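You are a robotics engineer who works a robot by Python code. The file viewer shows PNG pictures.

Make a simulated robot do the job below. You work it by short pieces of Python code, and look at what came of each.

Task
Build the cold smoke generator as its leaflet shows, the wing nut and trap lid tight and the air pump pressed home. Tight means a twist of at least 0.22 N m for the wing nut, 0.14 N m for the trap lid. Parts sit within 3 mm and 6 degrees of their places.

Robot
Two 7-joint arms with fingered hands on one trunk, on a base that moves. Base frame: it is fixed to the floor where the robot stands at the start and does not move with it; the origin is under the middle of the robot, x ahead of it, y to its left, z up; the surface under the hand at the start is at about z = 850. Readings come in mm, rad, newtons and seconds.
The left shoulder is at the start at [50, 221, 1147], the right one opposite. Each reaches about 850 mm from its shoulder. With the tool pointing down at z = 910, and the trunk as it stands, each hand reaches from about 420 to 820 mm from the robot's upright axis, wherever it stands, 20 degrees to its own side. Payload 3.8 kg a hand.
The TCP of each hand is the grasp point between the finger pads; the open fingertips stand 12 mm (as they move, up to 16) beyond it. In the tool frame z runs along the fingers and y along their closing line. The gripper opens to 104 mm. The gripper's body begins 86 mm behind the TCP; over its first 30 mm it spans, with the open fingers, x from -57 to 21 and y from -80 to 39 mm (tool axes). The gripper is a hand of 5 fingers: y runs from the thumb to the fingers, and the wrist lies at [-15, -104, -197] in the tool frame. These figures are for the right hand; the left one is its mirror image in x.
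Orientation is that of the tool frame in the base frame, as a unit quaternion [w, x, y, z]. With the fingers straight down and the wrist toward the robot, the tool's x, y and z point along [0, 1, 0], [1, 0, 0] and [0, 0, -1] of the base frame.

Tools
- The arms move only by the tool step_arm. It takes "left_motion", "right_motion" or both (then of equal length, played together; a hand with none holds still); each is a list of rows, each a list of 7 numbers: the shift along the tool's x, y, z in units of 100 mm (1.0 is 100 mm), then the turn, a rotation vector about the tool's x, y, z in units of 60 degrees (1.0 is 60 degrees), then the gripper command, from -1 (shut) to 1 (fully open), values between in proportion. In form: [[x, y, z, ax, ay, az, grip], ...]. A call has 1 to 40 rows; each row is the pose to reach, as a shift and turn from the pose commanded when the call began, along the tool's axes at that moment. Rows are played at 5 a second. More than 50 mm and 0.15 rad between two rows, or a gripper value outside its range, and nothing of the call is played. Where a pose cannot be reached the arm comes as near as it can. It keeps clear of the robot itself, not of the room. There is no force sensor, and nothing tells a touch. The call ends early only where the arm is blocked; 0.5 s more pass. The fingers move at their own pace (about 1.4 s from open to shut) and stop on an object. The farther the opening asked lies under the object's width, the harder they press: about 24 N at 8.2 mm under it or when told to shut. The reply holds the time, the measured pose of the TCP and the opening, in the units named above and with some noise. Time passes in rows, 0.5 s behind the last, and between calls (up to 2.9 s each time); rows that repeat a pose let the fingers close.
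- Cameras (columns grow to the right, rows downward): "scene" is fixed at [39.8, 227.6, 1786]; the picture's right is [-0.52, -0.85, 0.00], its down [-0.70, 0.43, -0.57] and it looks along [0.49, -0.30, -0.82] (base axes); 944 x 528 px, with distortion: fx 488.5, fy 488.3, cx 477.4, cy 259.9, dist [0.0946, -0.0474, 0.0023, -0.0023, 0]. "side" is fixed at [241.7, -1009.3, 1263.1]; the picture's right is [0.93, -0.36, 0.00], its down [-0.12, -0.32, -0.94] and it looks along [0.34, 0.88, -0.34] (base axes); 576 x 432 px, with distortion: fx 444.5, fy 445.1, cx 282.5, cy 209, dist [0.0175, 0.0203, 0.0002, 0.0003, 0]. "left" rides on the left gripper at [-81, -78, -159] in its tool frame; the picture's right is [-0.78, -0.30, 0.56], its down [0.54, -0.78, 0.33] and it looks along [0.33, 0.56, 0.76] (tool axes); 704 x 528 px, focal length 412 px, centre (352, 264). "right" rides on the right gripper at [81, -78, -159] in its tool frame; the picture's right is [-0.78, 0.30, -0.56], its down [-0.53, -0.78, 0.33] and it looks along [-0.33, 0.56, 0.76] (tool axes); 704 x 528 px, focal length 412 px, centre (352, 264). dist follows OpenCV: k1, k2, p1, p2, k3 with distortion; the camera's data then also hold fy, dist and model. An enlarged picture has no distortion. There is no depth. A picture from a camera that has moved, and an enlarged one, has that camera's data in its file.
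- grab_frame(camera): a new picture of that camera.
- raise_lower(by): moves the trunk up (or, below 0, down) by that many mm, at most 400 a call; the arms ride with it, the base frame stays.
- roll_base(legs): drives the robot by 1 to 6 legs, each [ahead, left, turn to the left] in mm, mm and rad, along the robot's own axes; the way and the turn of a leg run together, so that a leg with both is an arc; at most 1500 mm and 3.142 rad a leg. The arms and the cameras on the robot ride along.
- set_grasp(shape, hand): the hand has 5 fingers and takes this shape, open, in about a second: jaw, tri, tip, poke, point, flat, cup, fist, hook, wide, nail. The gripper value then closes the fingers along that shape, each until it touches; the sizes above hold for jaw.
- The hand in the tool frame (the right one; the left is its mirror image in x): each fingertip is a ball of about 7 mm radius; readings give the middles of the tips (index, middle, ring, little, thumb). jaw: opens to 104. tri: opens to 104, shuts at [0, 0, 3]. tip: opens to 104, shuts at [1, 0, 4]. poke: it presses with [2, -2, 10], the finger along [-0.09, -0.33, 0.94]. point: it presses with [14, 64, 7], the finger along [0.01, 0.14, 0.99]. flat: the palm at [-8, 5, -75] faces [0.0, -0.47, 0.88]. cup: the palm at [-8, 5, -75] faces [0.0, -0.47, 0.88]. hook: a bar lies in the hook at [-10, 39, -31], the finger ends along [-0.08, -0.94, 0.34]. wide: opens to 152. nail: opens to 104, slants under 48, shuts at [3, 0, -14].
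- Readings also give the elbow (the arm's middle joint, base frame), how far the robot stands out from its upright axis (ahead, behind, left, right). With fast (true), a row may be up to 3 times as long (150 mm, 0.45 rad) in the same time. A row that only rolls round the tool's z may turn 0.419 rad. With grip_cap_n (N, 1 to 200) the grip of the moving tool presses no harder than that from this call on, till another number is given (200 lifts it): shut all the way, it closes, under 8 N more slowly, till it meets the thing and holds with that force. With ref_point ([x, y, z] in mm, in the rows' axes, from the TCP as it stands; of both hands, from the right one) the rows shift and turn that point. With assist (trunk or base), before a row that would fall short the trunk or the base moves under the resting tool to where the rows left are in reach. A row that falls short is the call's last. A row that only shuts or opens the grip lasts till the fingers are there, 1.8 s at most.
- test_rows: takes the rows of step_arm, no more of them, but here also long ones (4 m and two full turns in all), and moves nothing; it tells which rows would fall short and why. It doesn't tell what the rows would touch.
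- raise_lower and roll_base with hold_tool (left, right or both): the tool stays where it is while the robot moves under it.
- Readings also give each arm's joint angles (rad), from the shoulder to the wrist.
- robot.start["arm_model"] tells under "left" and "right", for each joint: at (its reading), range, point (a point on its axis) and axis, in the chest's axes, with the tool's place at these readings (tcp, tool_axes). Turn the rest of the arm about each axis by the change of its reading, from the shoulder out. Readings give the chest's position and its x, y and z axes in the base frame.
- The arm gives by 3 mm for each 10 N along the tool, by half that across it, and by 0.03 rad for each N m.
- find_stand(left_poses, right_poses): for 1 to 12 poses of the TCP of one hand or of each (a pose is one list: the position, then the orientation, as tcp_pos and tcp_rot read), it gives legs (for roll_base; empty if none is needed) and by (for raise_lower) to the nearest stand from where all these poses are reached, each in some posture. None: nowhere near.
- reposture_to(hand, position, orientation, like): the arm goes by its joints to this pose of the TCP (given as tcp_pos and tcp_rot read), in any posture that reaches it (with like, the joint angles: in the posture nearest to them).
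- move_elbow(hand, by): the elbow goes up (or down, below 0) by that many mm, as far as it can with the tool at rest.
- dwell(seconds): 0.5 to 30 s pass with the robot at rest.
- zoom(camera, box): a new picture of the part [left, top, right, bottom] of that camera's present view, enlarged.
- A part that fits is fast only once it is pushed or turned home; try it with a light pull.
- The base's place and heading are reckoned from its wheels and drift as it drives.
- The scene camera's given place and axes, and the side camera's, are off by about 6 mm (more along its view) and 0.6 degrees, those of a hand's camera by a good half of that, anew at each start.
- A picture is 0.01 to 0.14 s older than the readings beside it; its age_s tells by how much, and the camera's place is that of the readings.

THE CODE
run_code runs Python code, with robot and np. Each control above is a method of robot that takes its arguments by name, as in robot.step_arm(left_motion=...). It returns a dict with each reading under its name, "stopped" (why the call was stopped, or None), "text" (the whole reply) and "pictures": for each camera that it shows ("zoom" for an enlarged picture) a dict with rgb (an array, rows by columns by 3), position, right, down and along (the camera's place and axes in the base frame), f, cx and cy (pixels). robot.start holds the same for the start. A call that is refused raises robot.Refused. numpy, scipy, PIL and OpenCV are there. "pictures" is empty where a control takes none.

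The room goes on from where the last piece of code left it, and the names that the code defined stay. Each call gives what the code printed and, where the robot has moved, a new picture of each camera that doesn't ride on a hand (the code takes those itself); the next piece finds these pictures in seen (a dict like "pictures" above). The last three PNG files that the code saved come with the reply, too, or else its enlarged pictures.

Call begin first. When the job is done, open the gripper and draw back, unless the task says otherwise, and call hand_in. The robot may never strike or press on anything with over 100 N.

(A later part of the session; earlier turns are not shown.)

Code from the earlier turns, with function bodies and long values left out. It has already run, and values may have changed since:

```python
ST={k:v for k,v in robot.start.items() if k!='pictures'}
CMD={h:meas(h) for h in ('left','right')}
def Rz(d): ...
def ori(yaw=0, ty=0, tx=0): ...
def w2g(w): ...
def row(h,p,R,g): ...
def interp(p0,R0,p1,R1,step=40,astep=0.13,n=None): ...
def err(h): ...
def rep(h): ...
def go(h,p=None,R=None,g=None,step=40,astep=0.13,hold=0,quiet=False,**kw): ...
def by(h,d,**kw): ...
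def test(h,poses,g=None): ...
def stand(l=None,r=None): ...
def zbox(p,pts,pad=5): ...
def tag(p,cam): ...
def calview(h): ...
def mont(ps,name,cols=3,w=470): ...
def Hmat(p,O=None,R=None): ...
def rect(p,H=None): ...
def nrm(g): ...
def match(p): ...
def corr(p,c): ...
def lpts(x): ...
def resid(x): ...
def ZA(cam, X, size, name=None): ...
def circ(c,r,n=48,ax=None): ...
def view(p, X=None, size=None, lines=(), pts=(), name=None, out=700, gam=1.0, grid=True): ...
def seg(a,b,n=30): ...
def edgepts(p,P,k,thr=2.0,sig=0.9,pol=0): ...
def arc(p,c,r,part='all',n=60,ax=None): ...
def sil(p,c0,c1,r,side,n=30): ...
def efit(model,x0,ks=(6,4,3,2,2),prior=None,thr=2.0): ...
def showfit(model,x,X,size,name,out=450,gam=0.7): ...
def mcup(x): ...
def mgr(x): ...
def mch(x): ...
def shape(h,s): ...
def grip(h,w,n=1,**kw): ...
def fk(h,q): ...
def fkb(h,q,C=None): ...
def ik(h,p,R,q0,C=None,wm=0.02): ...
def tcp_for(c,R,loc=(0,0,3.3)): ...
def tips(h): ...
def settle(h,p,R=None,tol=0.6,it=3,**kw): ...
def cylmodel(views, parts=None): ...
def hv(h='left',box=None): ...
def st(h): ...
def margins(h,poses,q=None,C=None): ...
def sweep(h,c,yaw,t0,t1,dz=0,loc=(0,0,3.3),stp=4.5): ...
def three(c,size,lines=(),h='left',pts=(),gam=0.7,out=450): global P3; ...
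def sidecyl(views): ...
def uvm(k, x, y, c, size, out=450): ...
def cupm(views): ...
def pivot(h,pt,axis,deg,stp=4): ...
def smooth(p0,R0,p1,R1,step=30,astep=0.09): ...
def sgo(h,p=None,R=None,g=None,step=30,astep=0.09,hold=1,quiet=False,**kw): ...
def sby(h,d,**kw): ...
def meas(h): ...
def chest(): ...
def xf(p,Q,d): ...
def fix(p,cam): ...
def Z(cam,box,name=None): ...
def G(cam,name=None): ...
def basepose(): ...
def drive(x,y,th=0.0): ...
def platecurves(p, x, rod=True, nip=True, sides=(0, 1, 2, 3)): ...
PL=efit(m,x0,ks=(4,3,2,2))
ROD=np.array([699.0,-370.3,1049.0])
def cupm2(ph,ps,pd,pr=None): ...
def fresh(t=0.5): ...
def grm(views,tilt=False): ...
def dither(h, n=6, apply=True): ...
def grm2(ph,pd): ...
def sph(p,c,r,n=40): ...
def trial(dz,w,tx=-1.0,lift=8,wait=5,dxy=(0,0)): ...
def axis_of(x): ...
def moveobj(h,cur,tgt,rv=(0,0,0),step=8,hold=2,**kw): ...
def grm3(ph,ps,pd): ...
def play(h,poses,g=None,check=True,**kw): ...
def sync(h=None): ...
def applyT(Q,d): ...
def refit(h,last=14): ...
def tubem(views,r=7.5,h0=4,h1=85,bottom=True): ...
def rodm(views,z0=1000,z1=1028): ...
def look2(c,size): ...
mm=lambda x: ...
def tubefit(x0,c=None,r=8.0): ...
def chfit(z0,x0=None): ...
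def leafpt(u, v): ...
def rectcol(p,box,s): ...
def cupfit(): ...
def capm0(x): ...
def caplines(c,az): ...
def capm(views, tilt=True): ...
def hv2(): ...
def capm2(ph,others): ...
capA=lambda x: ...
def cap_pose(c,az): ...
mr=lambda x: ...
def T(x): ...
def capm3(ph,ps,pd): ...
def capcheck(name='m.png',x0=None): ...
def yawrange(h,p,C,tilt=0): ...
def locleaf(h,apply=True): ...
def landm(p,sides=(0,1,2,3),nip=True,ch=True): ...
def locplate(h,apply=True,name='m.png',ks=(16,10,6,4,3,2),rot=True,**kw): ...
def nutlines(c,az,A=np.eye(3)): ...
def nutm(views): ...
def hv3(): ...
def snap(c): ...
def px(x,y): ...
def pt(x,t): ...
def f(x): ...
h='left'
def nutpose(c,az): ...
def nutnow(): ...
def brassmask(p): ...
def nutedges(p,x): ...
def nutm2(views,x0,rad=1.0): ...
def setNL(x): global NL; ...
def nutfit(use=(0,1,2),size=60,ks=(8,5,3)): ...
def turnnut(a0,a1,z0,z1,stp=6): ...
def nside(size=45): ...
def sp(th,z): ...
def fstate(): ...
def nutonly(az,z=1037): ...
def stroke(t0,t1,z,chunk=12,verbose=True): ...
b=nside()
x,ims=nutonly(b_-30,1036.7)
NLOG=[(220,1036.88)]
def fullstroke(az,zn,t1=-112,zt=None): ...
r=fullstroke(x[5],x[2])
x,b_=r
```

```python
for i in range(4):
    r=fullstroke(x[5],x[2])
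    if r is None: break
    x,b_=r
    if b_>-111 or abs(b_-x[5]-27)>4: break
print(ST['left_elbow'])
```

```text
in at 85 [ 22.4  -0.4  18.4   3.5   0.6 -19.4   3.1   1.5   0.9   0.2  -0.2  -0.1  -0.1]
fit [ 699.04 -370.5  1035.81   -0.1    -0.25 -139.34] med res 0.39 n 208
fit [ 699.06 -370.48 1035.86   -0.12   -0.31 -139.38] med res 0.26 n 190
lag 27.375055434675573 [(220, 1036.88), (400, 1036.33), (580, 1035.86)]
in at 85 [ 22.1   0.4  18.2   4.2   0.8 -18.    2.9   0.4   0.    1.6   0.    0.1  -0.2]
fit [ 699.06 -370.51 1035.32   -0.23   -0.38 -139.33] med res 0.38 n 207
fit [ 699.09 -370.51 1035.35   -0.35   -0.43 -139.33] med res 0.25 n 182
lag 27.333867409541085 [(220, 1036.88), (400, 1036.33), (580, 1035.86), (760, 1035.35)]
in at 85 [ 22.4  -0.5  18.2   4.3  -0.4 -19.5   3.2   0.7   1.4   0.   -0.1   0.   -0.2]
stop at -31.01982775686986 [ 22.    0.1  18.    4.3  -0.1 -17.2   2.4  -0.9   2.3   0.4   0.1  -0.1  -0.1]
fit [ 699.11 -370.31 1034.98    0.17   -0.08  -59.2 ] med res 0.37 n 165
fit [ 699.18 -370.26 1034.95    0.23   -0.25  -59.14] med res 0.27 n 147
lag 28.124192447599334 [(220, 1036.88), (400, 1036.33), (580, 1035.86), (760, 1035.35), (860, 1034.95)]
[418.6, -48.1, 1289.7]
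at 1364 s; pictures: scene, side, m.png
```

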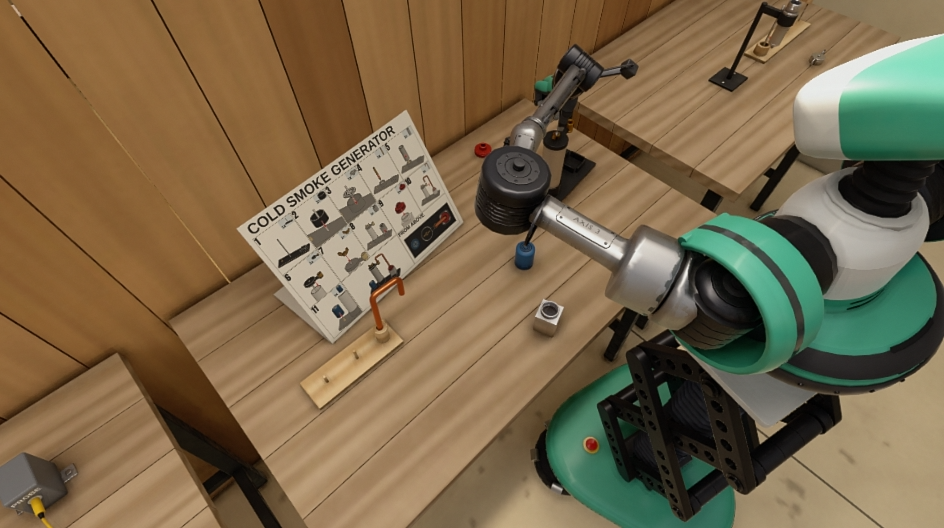

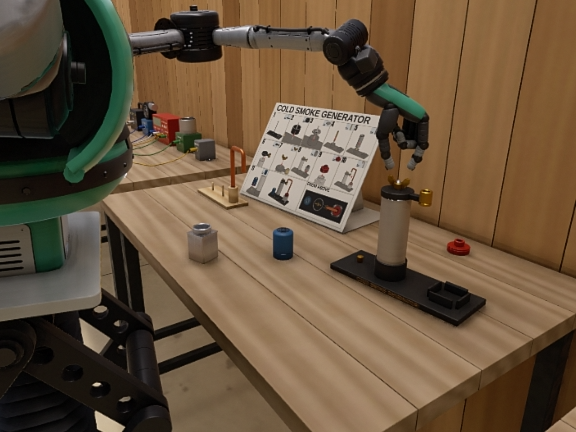

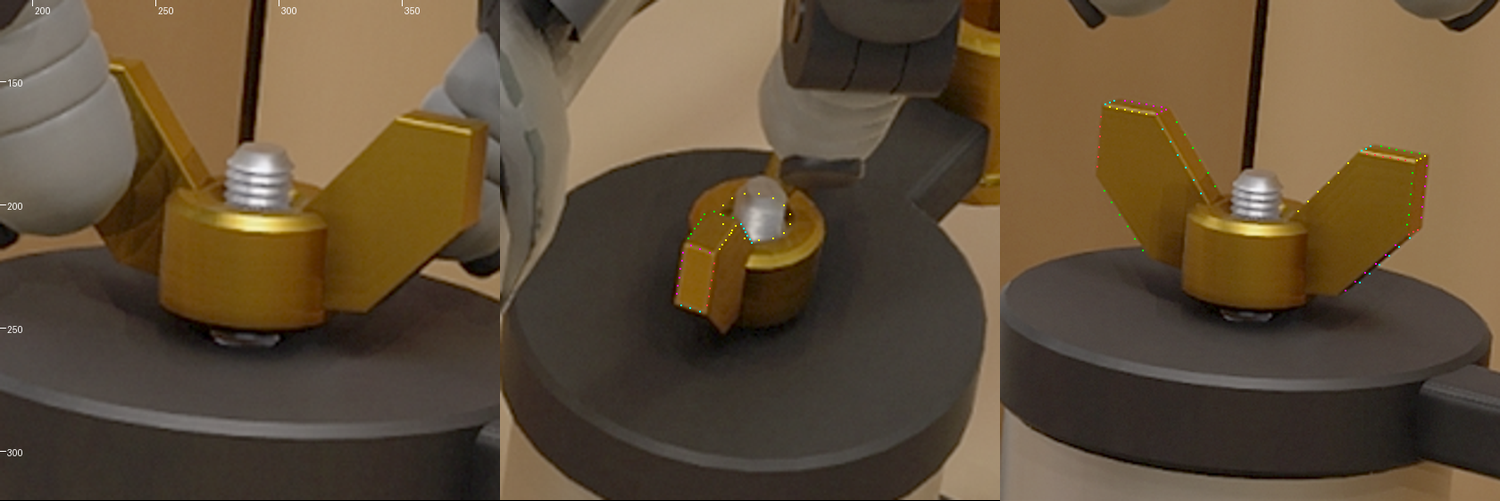

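```python
def stroke(t0,t1,z,chunk=12,verbose=True):
    n=int(np.ceil(abs(t1-t0)/chunk-1e-6)); a=t0
    for b in np.linspace(t0,t1,n+1)[1:]:
        ok=play(h,[sp((a+b)/2,z),sp(b,z)],check=False); a=b; f=fstate()
        if verbose: print(round(b,1),np.round(f,1))
        if not ok or f[0]>26.5 or abs(f[1])>2.6 or abs(f[4])>3 or abs(f[12])>0.65 or np.hypot(f[7],f[8])>3.2: print('stop at',b,np.round(f,1)); return b
    return b
for i in range(3):
    r=fullstroke(x[5],x[2])
    if r is None: break
    x,b_=r
    if b_>-111 or abs(b_-x[5]-27)>4: break
print(ST['left_elbow'])
```

```text
in at -15 [ 22.2   0.1  18.    4.3   0.  -18.9   3.    1.3   1.2   0.7   0.    0.3   0.1]
fit [ 699.   -370.53 1034.85   -0.08   -0.23 -138.97] med res 0.45 n 188
fit [ 699.03 -370.51 1034.87   -0.06   -0.31 -139.  ] med res 0.27 n 173
lag 27.004248573460757 [(220, 1036.88), (400, 1036.33), (580, 1035.86), (760, 1035.35), (860, 1034.95), (940, 1034.87)]
in at 85 [ 19.   -0.3  17.7   4.2  -0.4 -19.    3.    1.2   0.2  -0.3   0.    0.   -0.1]
fit [ 699.05 -370.58 1034.39   -0.5    -0.33 -140.24] med res 0.36 n 197
fit [ 699.11 -370.58 1034.37   -0.5    -0.46 -140.19] med res 0.27 n 185
lag 28.193814640466456 [(220, 1036.88), (400, 1036.33), (580, 1035.86), (760, 1035.35), (860, 1034.95), (940, 1034.87), (1121, 1034.37)]
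in at 84 [ 21.2  -0.3  17.7   4.2   0.1 -18.7   2.1  -0.2   0.8   1.6   0.    0.2  -0.3]
fit [ 699.07 -370.55 1033.82   -0.31   -0.33 -139.38] med res 0.46 n 186
fit [ 699.1  -370.6  1033.92   -0.61   -0.52 -139.39] med res 0.26 n 173
lag 27.39460350178595 [(220, 1036.88), (400, 1036.33), (580, 1035.86), (760, 1035.35), (860, 1034.95), (940, 1034.87), (1121, 1034.37), (1300, 1033.92)]
[449.0, -114.5, 1241.8]
at 1450 s; pictures: scene, side, m.png
```

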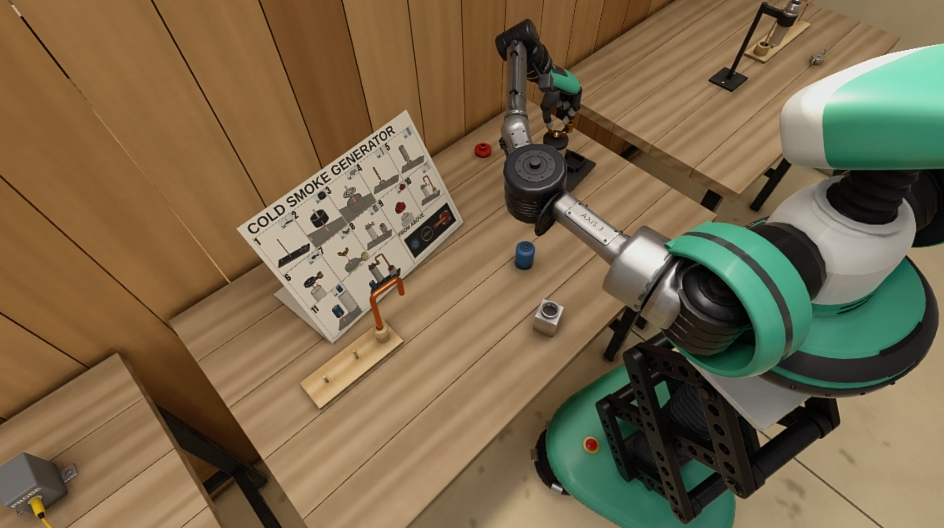

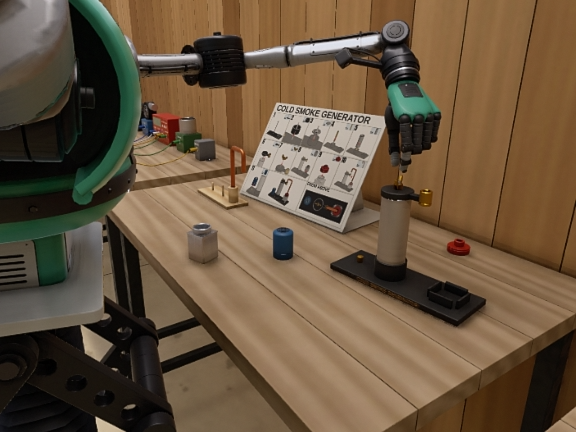

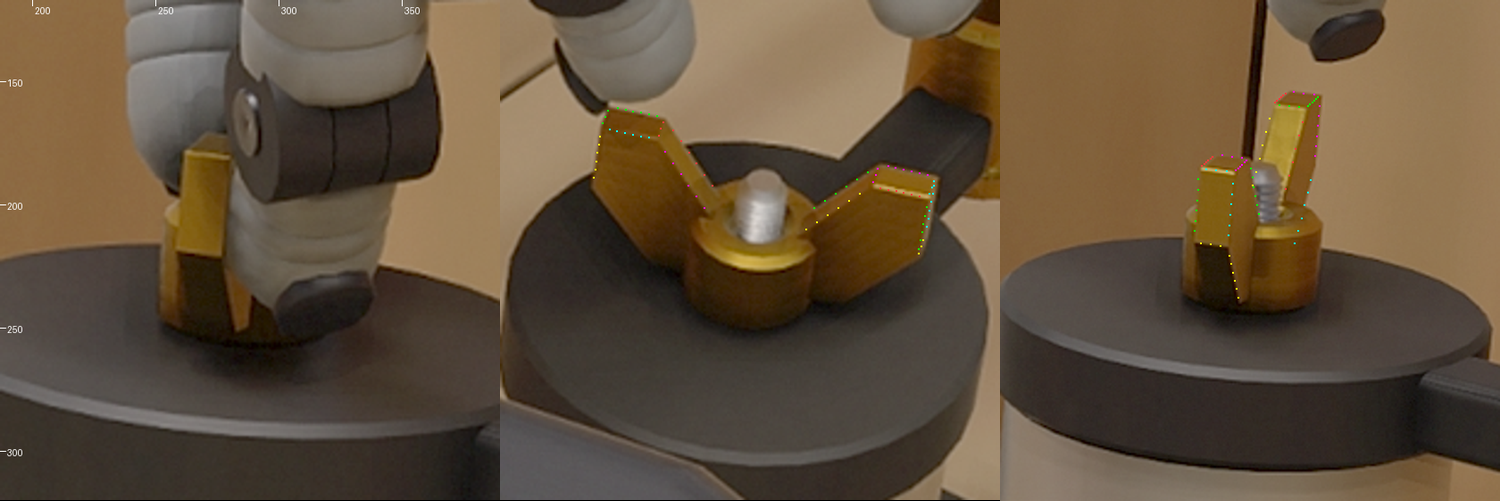

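```python
def nuthand(az,zn,show=False):
    c=np.array([ROD[0],ROD[1],zn]); q=ZA('left',c+[0,0,10],62); x0=np.r_[c,0,0,az]
    import io,contextlib
    with contextlib.redirect_stdout(io.StringIO()):
        x=efit(nutm2([q],x0,1.5),x0,ks=(14,10,7,5),prior=[2,2,.5,.3,.3,20]); m=nutm2([q],x,.6); x=efit(m,x,ks=(4,3,2),prior=[2,2,.5,.3,.3,20])
    return x,view(q,c+[0,0,10],60,lines=[P for p,P in m(x)],out=400,gam=.6,grid=False)
def stroke2(t0,t1,z,az,zn,chunk=10,lagmin=21):
    global SI
    SI=[]; n=int(np.ceil(abs(t1-t0)/chunk-1e-6)); a=t0
    for b in np.linspace(t0,t1,n+1)[1:]:
        ok=play(h,[sp((a+b)/2,z),sp(b,z)],check=False); f=fstate()
        xx,im=nuthand(min(az,b-28),zn); SI.append(im); az=xx[5]; a=b
        print(round(b,1),'lag',round(b-az,1),np.round(f,1))
        if not ok or b-az<lagmin or f[0]>26.5 or abs(f[1])>2.6 or abs(f[4])>3 or abs(f[12])>0.65 or np.hypot(f[7],f[8])>3.2: print('stop'); break
    mont(SI[-12:],'m2.png',4,400)
    return b,az
az=x[5]+180; zn=x[2]; t0=az+44; zt=1046
assert go(h,*sp(-10,1076),astep=0.14,quiet=True); assert go(h,*sp(t0,1076),astep=0.14,quiet=True,hold=1); assert go(h,*sp(t0,zt),step=8,hold=1)
b_,az=stroke2(t0,-112,zt,az,zn)
```

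```text
left pos [ 700.78 -369.31 1051.4 ] err [2.12 1.05 1.65] [-0.11  0.01 -0.29] w 23.2 t 1460.3
74.8 lag 34.2 [ 23.    0.   18.5   3.8   0.  -19.    3.1   2.4   1.3   1.6  -0.1   0.1  -0.2]
64.9 lag 27.3 [ 22.7   0.   18.5   3.8  -1.2 -18.5   3.    0.5   0.1   0.7  -0.2   0.2  -0.2]
55.1 lag 29.1 [ 21.1   0.   18.5   3.8  -0.2 -19.3   3.1  -0.5   0.8  -0.3  -0.   -0.1  -0.2]
45.3 lag 28.2 [ 22.6   0.   18.5   3.8  -1.4 -19.5   2.9  -0.4   1.2  -0.3  -0.3  -0.   -0.4]
35.5 lag 31.3 [ 21.    0.   18.5   3.8   0.4 -18.7   2.8  -0.2   0.7   1.   -0.1   0.1  -0.2]
25.6 lag 29.6 [ 22.9   0.   18.5   3.8   0.3 -19.5   2.8   1.3   0.3   0.3   0.1   0.4  -0.3]
15.8 lag 32.8 [ 22.4   0.   18.5   3.8   0.6 -19.3   3.3   1.1   0.8  -0.2   0.1   0.2  -0.1]
6.0 lag 29.7 [ 22.4   0.   18.5   3.8  -1.2 -19.3   3.5   0.   -0.3   0.1   0.2   0.   -0.3]
-3.9 lag 30.7 [ 20.9   0.   18.5   3.8   0.5 -18.9   2.2   0.6   1.4   0.1  -0.2   0.2  -0.1]
-13.7 lag 30.2 [ 22.3   0.   18.5   3.8   0.5 -18.9   2.2   0.3  -1.    0.3  -0.3  -0.1  -0.4]
-23.5 lag 29.7 [ 21.2   0.   18.5   3.8   0.5 -18.9   2.2   0.5   1.1   0.2  -0.1   0.1   0. ]
-33.4 lag 30.1 [ 21.1   0.   18.5   3.8   0.5 -18.9   2.2   0.4   1.7   0.4  -0.2  -0.3  -0.4]
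-43.2 lag 28.8 [ 21.2   0.   18.5   3.8   0.5 -18.9   2.2   0.8   1.5   0.7  -0.1  -0.2  -0.2]
-53.0 lag 28.4 [ 19.8   0.   18.5   3.8   0.5 -18.9   2.2   0.5   1.3   0.6  -0.1  -0.3  -0.2]
-62.8 lag 26.6 [ 23.4   0.   18.5   3.8   0.5 -18.9   2.2  -0.7   0.1   1.7  -0.2   0.1  -0.1]
-72.7 lag 26.7 [ 22.1   0.   18.5   3.8   0.5 -18.9   2.2  -0.5   0.2   1.4  -0.2  -0.   -0.4]
-82.5 lag 27.6 [ 21.5  -1.2  18.5   4.2   0.5 -18.9   2.2  -0.2   0.3   1.2  -0.3  -0.3   0. ]
-92.3 lag 25.8 [ 23.2   0.9  18.3   3.4   0.5 -18.9   2.2   0.7   0.6  -0.2  -0.3  -0.1  -0.3]
-102.2 lag 26.9 [ 23.6   0.9  18.3   3.4   0.5 -18.9   2.2   0.5   1.1  -0.1  -0.3   0.    0. ]
-112.0 lag 25.5 [ 23.    0.9  18.3   3.4   0.5 -18.9   2.2   0.4   1.3   0.8  -0.2  -0.2  -0.2]
at 1521 s; pictures: scene, side, m2.png
```

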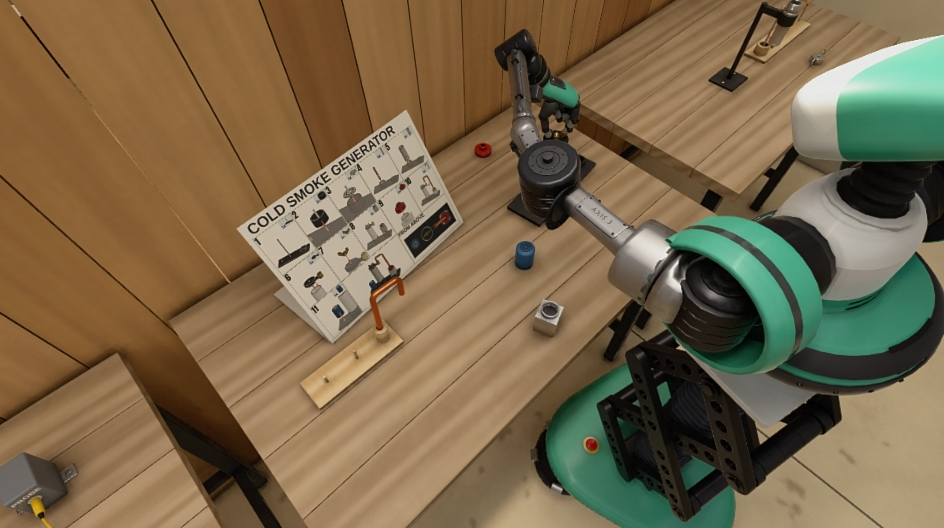

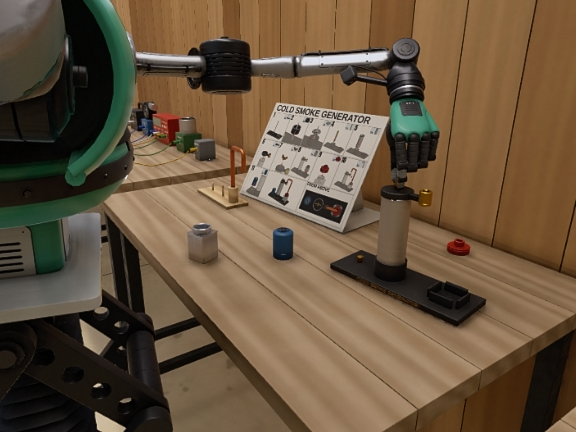

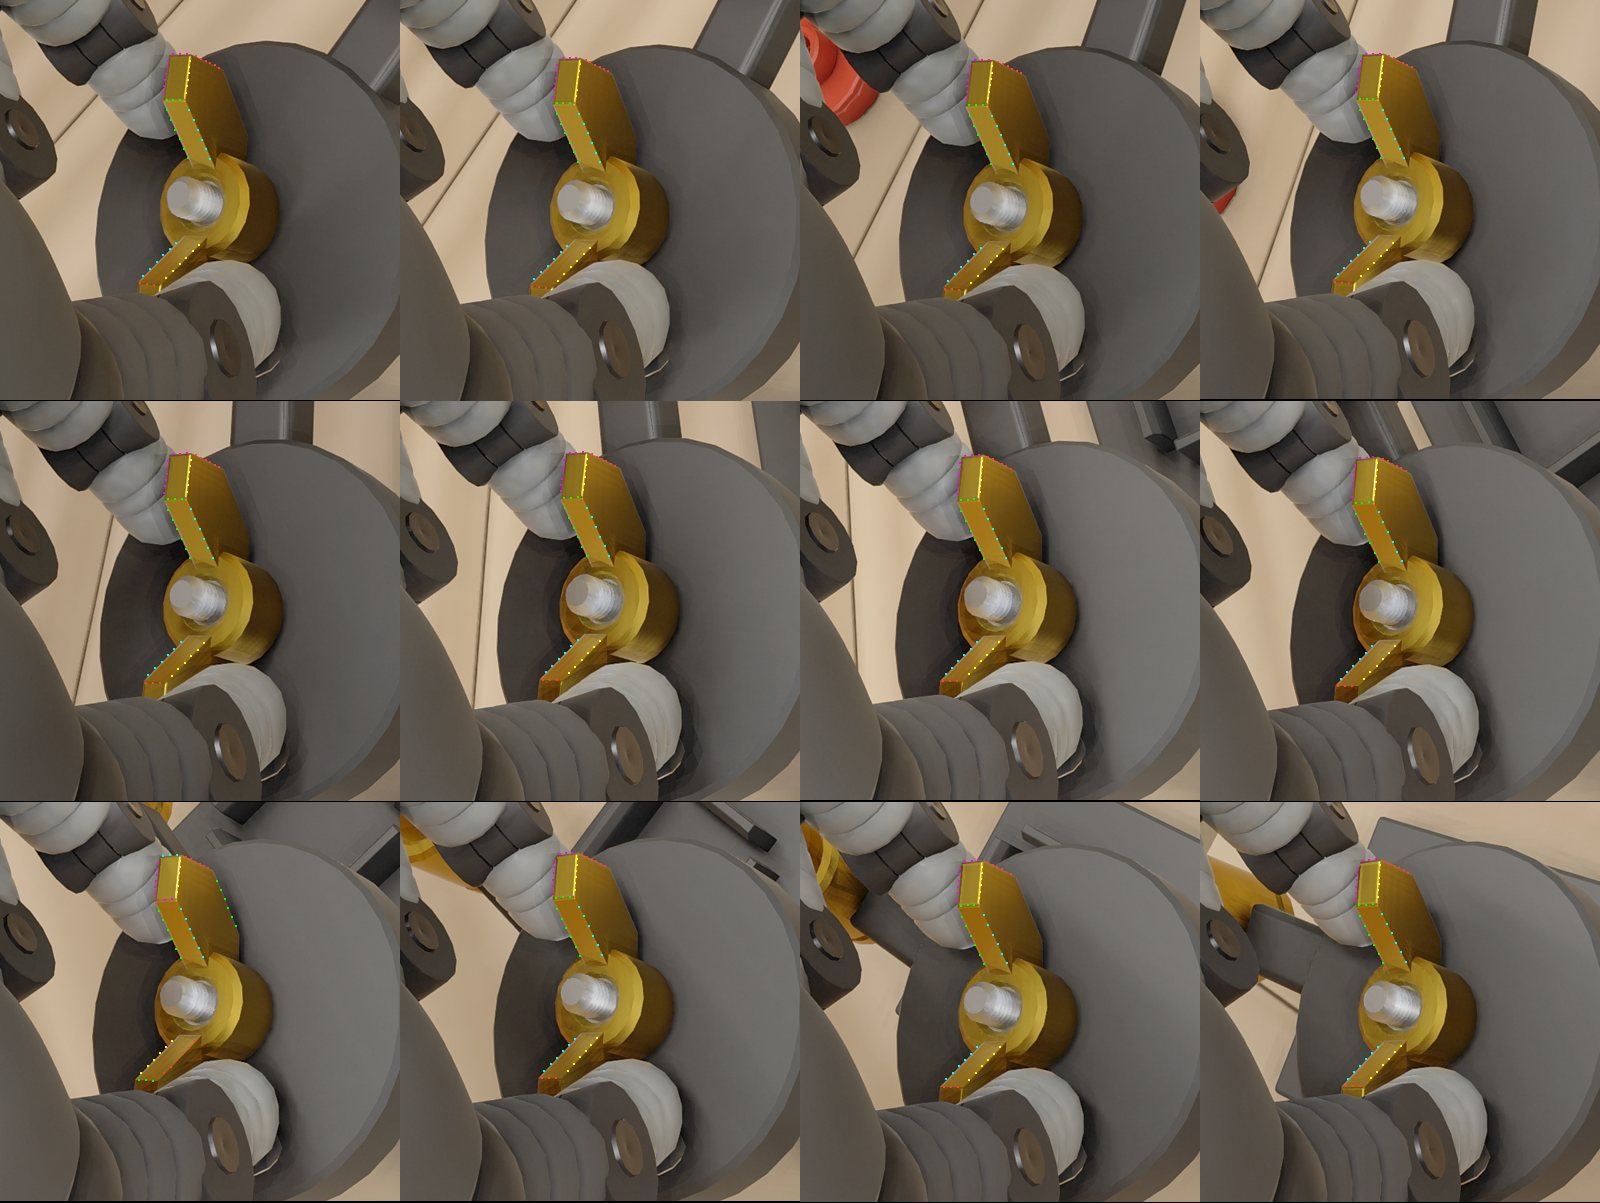

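```python
def out_and_measure(b_,az,zn):
    go(h,*sp(b_+10,zt),quiet=True); go(h,*sp(b_+10,1076),step=10,quiet=True)
    x,ims=nutonly(az,zn); mont(ims,'m.png',2,560); return x
def windin(az):
    t0=(az+44+95)%180-95
    if t0<-60: t0+=180
    assert t0<95
    assert go(h,*sp(-10,1076),astep=0.14,quiet=True); assert go(h,*sp(t0,1076),astep=0.14,quiet=True,hold=1); assert go(h,*sp(t0,zt),step=8,hold=1)
    return t0
x=out_and_measure(b_,az,1033.4)
t0=windin(x[5]); zt=1046
b_,az=stroke2(t0,-112,zt,t0-44,x[2])
```

```text
fit [ 698.95 -370.47 1033.4     0.15   -0.06 -138.08] med res 0.5 n 186
fit [ 699.05 -370.45 1033.43    0.08   -0.24 -138.07] med res 0.35 n 165
left pos [ 698.88 -369.41 1048.7 ] err [ 0.23  0.94 -1.05] [-0.34  0.01 -0.13] w 22.2 t 1536.6
76.0 lag 34.3 [ 22.3  -0.8  17.    4.3  -1.7 -19.3   2.   -0.4   1.9  -0.1  -0.1   0.   -0.5]
66.1 lag 28.5 [ 23.9   0.2  18.3   3.8  -0.8 -19.8   2.3   0.6   1.1  -0.4   0.    0.   -0.2]
56.2 lag 26.6 [ 21.5   0.2  18.3   3.8   0.1 -18.3   3.1   1.1   1.6  -0.7  -0.   -0.1  -0. ]
46.3 lag 28.3 [ 20.6   0.5  18.4   4.9   0.1 -18.3   3.1   0.8   1.8  -0.9   0.1   0.2  -0.1]
36.4 lag 26.8 [ 23.    0.2  18.2   3.5   1.5 -19.2   2.9   1.8  -0.2  -1.    0.2   0.3  -0.3]
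26.6 lag 25.8 [ 22.5   0.2  18.2   3.5  -0.2 -17.8   3.    0.5   0.5  -0.8   0.1  -0.1  -0.4]
16.7 lag 24.6 [ 19.8   0.2  18.2   3.5  -1.6 -18.9   3.7  -0.3   0.3  -0.7  -0.1  -0.1  -0.3]
6.8 lag 32.2 [ 19.8   0.2  18.2   3.5   0.4 -18.7   3.1  -0.3   0.1  -1.2   0.2   0.1  -0.2]
-3.1 lag 23.7 [ 23.4  -0.6  19.    3.7  -1.  -18.8   2.8  -0.3   0.7  -1.2   0.1  -0.1  -0.1]
-13.0 lag 26.9 [ 20.1  -0.6  19.    3.7  -0.3 -19.5   3.5  -0.9   0.5  -0.8   0.3   0.1   0. ]
-22.9 lag 22.9 [ 21.9   0.2  17.8   4.4  -1.5 -19.2   3.2  -0.1   0.6  -0.7   0.2   0.1   0.1]
-32.8 lag 22.6 [ 22.3   0.2  17.8   4.4  -1.5 -19.2   3.2  -0.3   0.8  -0.8  -0.2   0.    0. ]
-42.7 lag 20.9 [ 21.4   0.2  17.8   4.4  -1.5 -19.2   3.2   0.1   1.   -0.7   0.    0.3   0.1]
stop
at 1577 s; pictures: scene, side, m.png, m2.png
```

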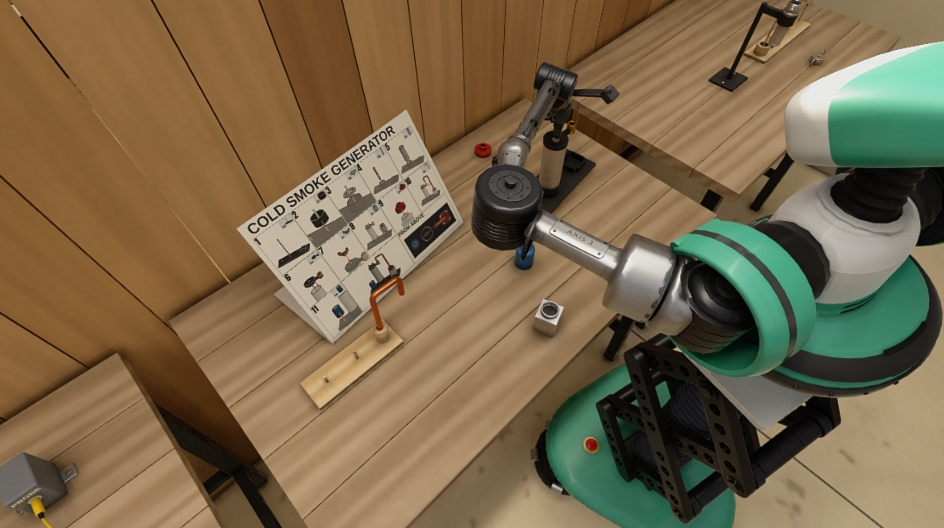

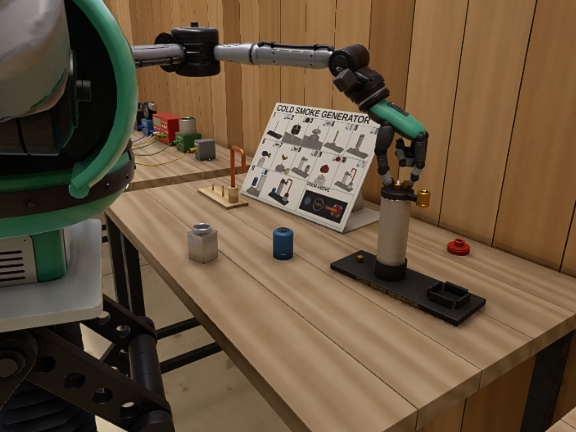

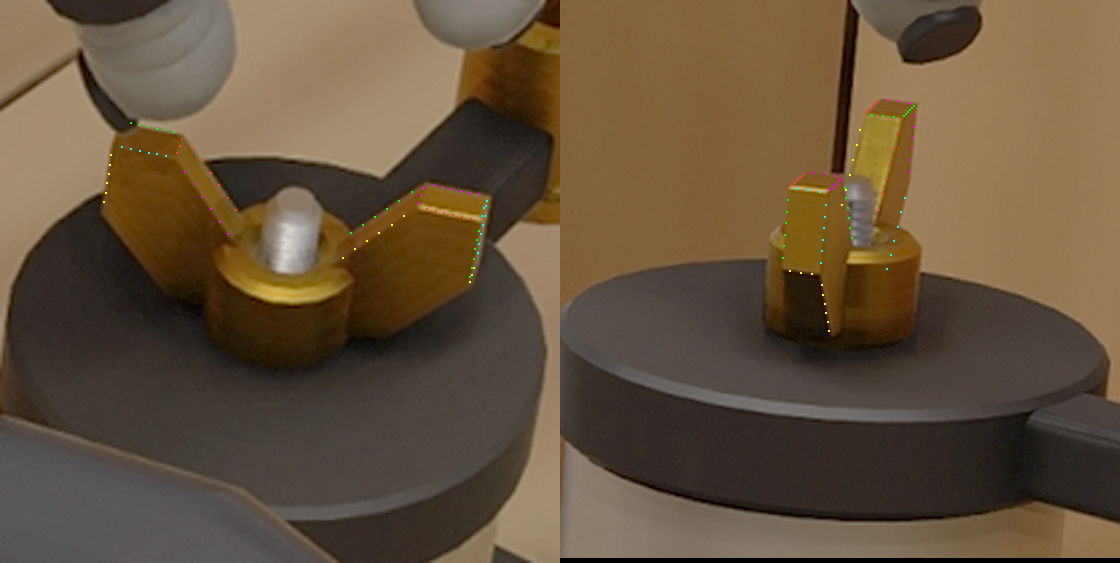

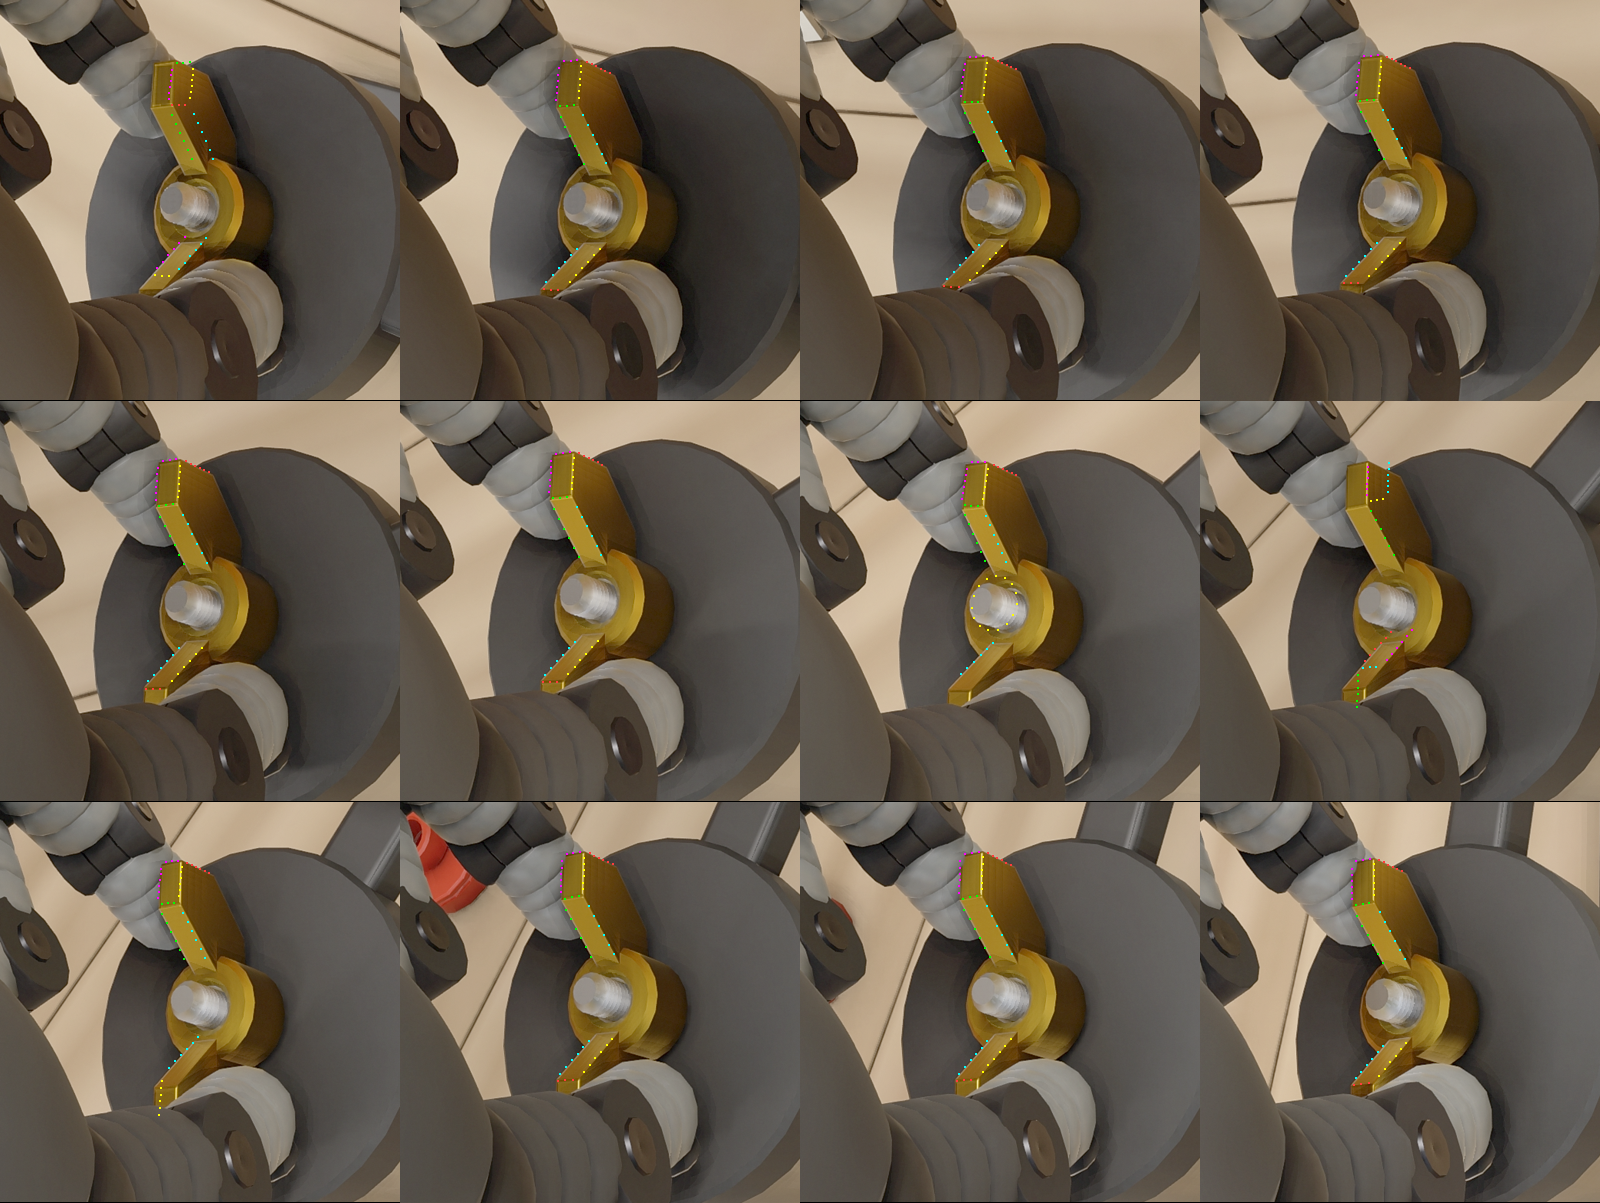

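```python
go(h,*sp(b_+16,zt),quiet=True); go(h,*sp(b_+16,1080),step=10,quiet=True); go(h,*sp(-100,1100),quiet=True)
x,ims=nutonly(az,1033.1)
xc,ims2=capcheck(None,x0=[*ROD[:2],1031.5,*(np.r_[ROD[:2],1040.6]+Rz(PL[2]-5)[:,0]*56.1)])
mont(ims+ims2,'m.png',4,450)
```

```text
fit [ 699.05 -370.51 1033.2    -0.2    -0.15  -63.61] med res 0.32 n 201
fit [ 699.09 -370.48 1033.2    -0.15   -0.24  -63.59] med res 0.25 n 164
fit [ 698.25 -370.15 1032.72  711.91 -424.26 1041.72] med res 0.43 n 147
socket az -76.5501379388784 r 55.48626760289227 plate az -68.65013355585442
at 1589 s; pictures: scene, side, m.png
```

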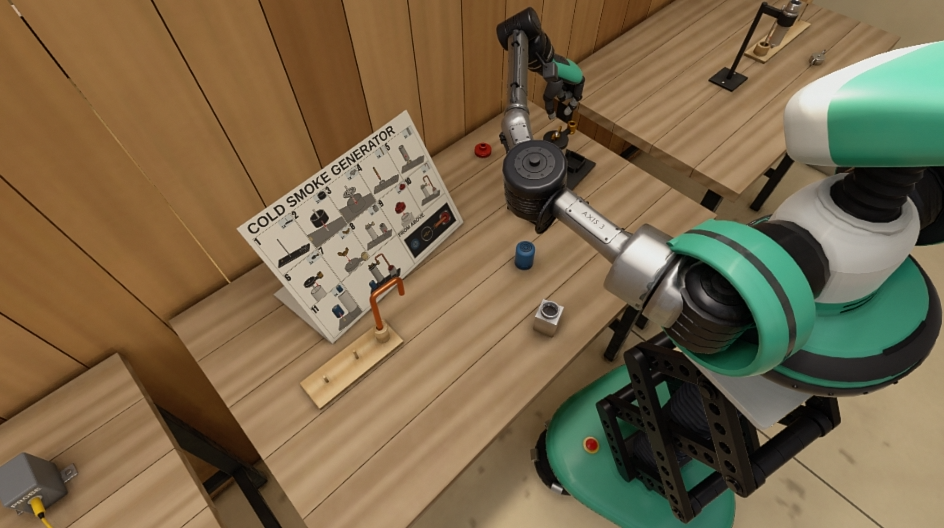

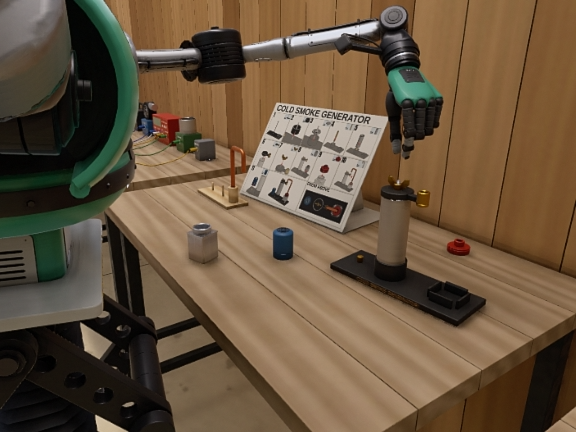

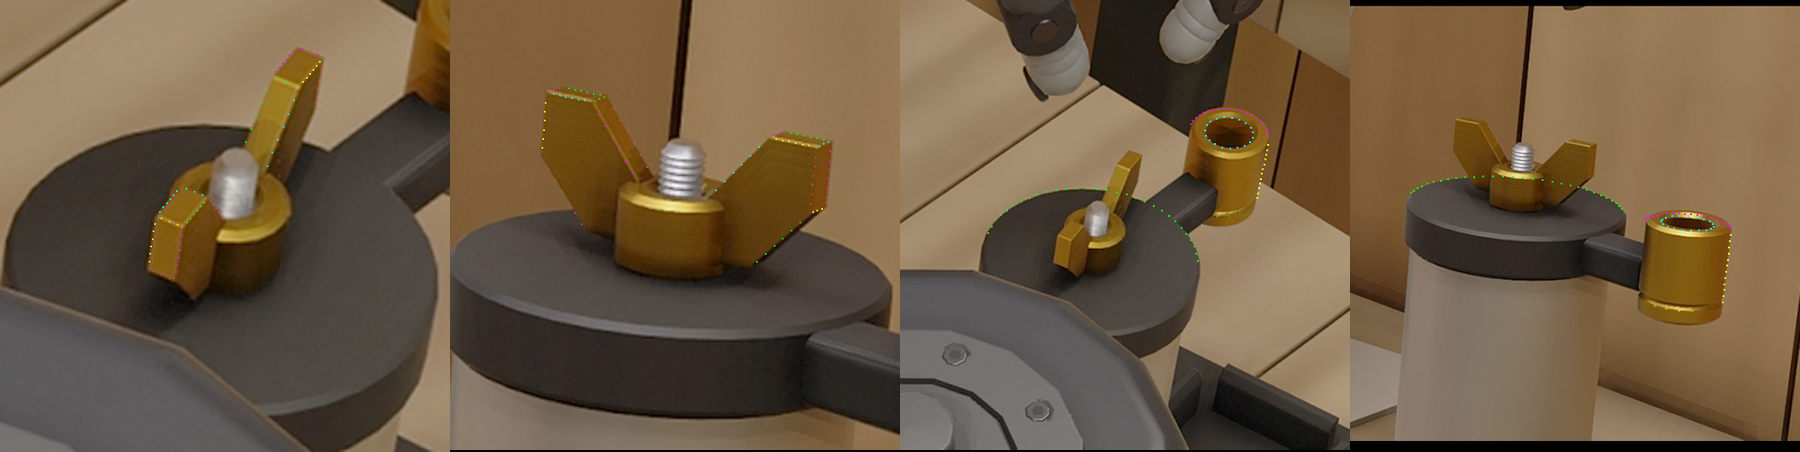

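```python
print(meas('right'), err('right'), ST['right_elbow'], ST['right_joint angles'])
shape('right','point'); print(ST['right_fingertips'])
Rp=ori(30,0,-45)
tipR=np.array(ST['right_fingertips'])[0]
S0=np.r_[np.array([698.4,-370.2])+Rz(PL[2])[:2,0]*56.0,1030]
tdir=Rz(PL[2]+90)[:,0]
def rp(back,up=0): return tcp_for(S0-tdir*(18.1+back)+[0,0,up],Rp,tipR),Rp
print(rp(0))
p0,R0=CMD['right']; path=interp(p0,R0,*rp(70,80),step=80,astep=.3)+[rp(30,0),rp(0,0)]
print(test('right',path))
print(margins('right',path))
```

```text
(array([ 560.97, -745.52, 1368.9 ]), array([[-0.34,  0.94, -0.  ],
       [ 0.94,  0.34,  0.  ],
       [ 0.  , -0.  , -1.  ]])) (array([-2.8,  0.5,  0.9]), array([-0.09,  0.07,  0.  ])) [203.6, -877.7, 1387.5] [-0.047, 2.046, 0.728, 1.59, 2.114, -1.452, 0.04]
[[13.6, 65.3, -0.9], [-10.3, -7.2, -55.2], [-24.9, -9.4, -59.7], [-38.1, -10.1, -61.9], [18.0, 34.1, -26.4]]
(array([ 669.29, -463.49,  983.19]), array([[-0.5 ,  0.61,  0.61],
       [ 0.87,  0.35,  0.35],
       [ 0.  ,  0.71, -0.71]]))
every row is in reach
right fingertips at the last pose, as now bent (base frame): [[700.0, -429.0, 1031.0], [635.0, -494.0, 1019.0], [637.0, -510.0, 1020.0], [643.0, -522.0, 1022.0], [663.0, -445.0, 1027.0]]
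[(0, 0.64), (0, 0.4), (0, 0.21), (0, 0.08), (0, 0.05), (0, 0.13), (0, 0.0), (0, 0.0)]
at 1593 s; pictures: scene, side
```

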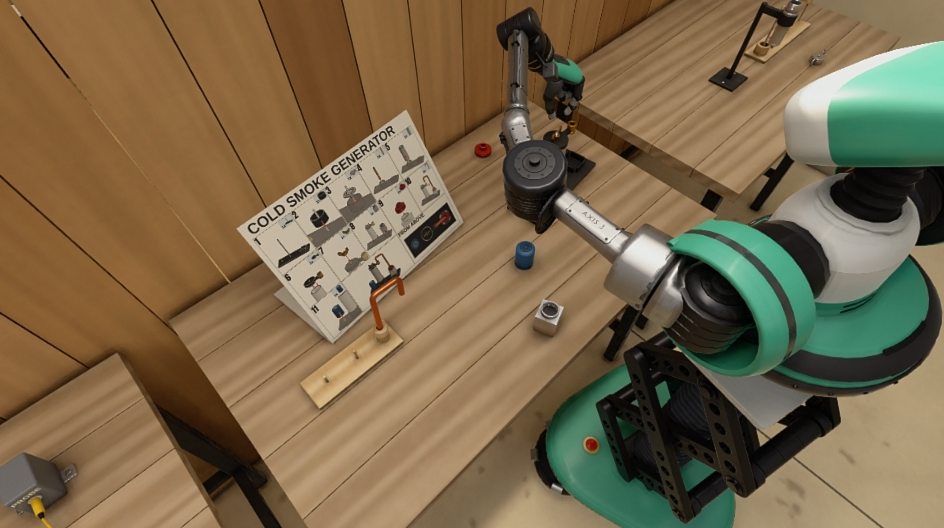

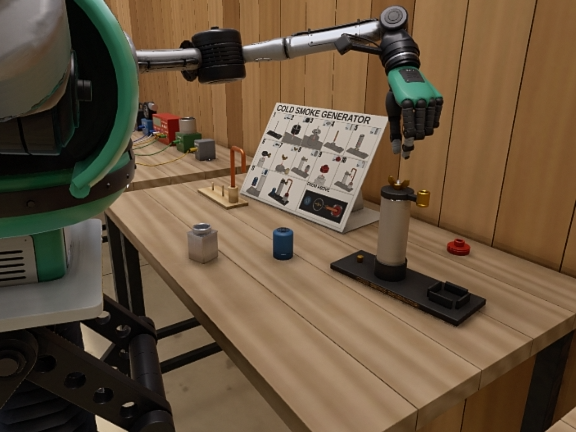

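```python
fresh(); sync('right')
sgo('right',*rp(80,80),step=35,astep=.1); print(ST['right_elbow'])
sgo('right',*rp(30,0),step=15); print(ST['right_elbow'],ST['right_joint angles']); rep('left')
tp=tips('right')[0]; print(tp)
mont(three(S0-tdir*15,110,lines=[circ(tp,7.3),circ(S0+[0,0,11.8],10.8)],h='right',out=600),'m.png',3,600)
```

```text
right pos [ 594.77 -493.19 1064.5 ] err [-0.01 -0.57  1.31] [-0.14  0.13  0.07] w 0.2 t 1597.7
[308.9, -877.8, 1294.6]
right pos [ 642.76 -474.35  983.1 ] err [ 1.41  0.06 -0.09] [-0.14  0.13  0.07] w 0.2 t 1600.2
[397.6, -793.4, 1299.1] [-1.18, 2.475, 0.506, 2.096, -0.7, -1.014, 2.52]
left pos [ 698.88 -371.31 1103.8 ] err [0.39 0.33 0.05] [-0.35 -0.08 -0.17] w 20.3 t 1600.2
[ 674.59 -439.58 1026.92]
at 1600 s; pictures: scene, side, m.png
```

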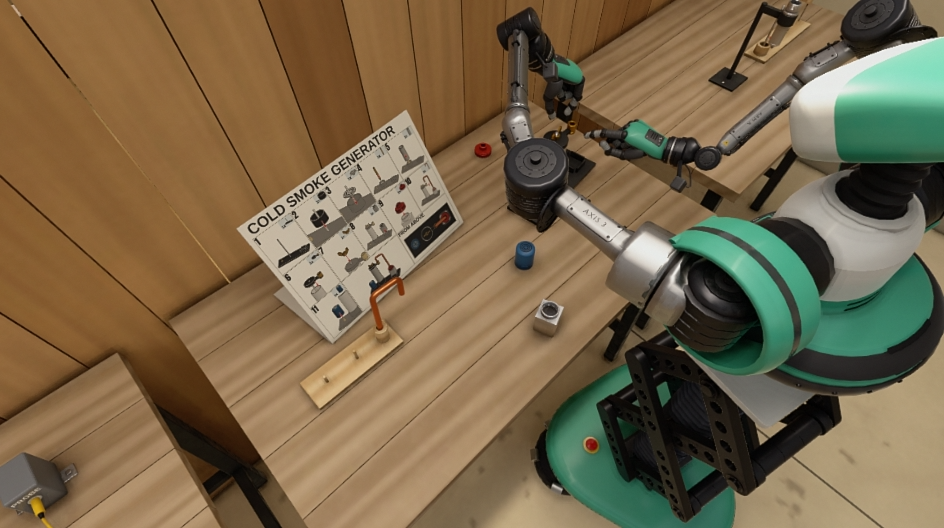

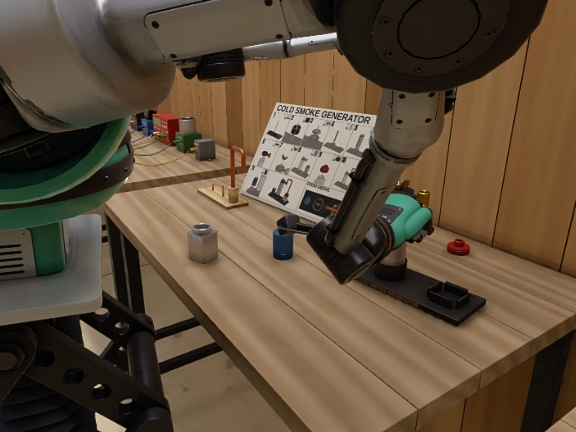

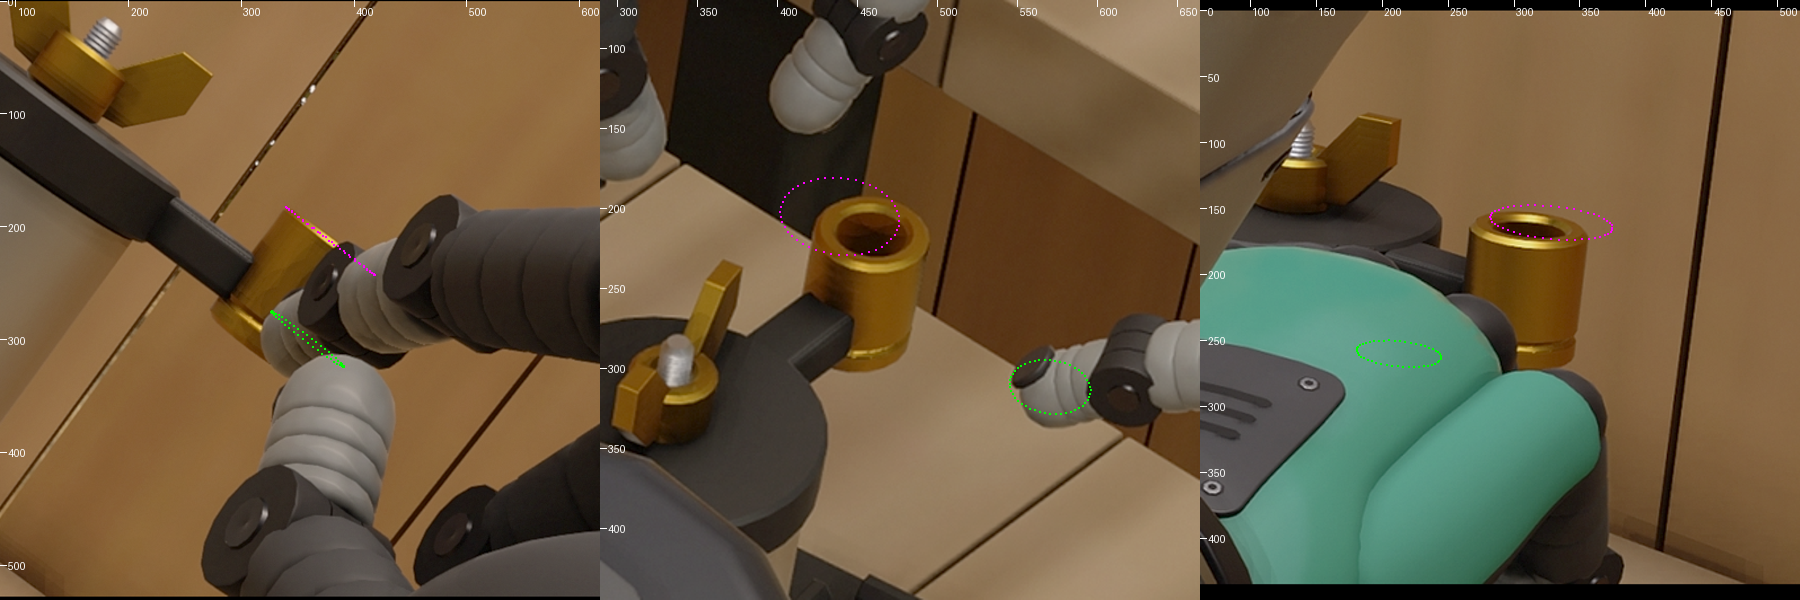

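```python
import io,contextlib
def quiet(f,*a,**k):
    with contextlib.redirect_stdout(io.StringIO()): return f(*a,**k)
SK=np.array(xc[3:6])
def sock(cams=('scene','side'),name=None):
    global SK
    cc=np.array([*ROD[:2],1035.])+Rz(PL[2])[:,0]*28; vs=[ZA(c,cc,100) for c in cams]
    def m(x):
        s=np.array([x[0],x[1],1041.75]); o=[]
        for p in vs: o+=[(p,arc(p,s-[0,0,0.6],10.6,'back',n=20)),(p,arc(p,s,6.4,'all',n=20))]
        return o
    x=quiet(efit,m,SK[:2],ks=(12,8,5,3,2)); SK=np.r_[x,1041.75]; d=x-np.array([698.9,-370.3])
    a=np.degrees(np.arctan2(d[1],d[0])); print('socket',x,'az',round(a,2),'r',np.linalg.norm(d).round(2))
    def m2(x): return m(x)+[(p,circ([*ROD[:2],1049],2,12)) for p in vs]
    return a,showfit(m2,x,cc,100,name,out=500,gam=.6)
a,_=sock()
go('right',*rp(10,2),step=5,hold=1)
for bk in (8,6,4,2):
    go('right',*rp(bk,2),step=1,hold=1); a,ims=sock(name='m.png'); print(ST['right_fingertips'][0])
    if np.linalg.norm(err('right')[0])>3.2: break
```

```text
socket [ 712.03 -424.56] az -76.4 r 55.83
right pos [ 659.96 -468.24  985.8 ] err [-0.02 -1.1   0.61] [-0.14  0.13  0.07] w 0.2 t 1601.5
right pos [ 662.45 -466.94  985.4 ] err [ 0.61 -0.53  0.21] [-0.07 -0.04  0.  ] w 0.2 t 1602.2
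socket [ 712.03 -424.53] az -76.39 r 55.79
[14.1, 62.8, 0.6]
right pos [ 662.85 -466.14  986.2 ] err [-0.85 -0.46  1.01] [-0.07 -0.04  0.  ] w 0.2 t 1603.1
socket [ 712.23 -424.39] az -76.16 r 55.7
[14.1, 62.5, 0.1]
right pos [ 664.65 -465.24  985.  ] err [-0.91 -0.29 -0.19] [-0.01  0.05  0.04] w 96.1 t 1603.9
socket [ 714.53 -423.76] az -73.71 r 55.69
[14.1, 62.5, 0.1]
right pos [ 667.05 -465.13  985.2 ] err [-0.38 -0.91  0.01] [-0.07 -0.04  0.  ] w 96.1 t 1606.0
socket [ 716.28 -423.09] az -71.78 r 55.57
[14.1, 62.5, 0.1]
at 1607 s; pictures: scene, side, m.png
```

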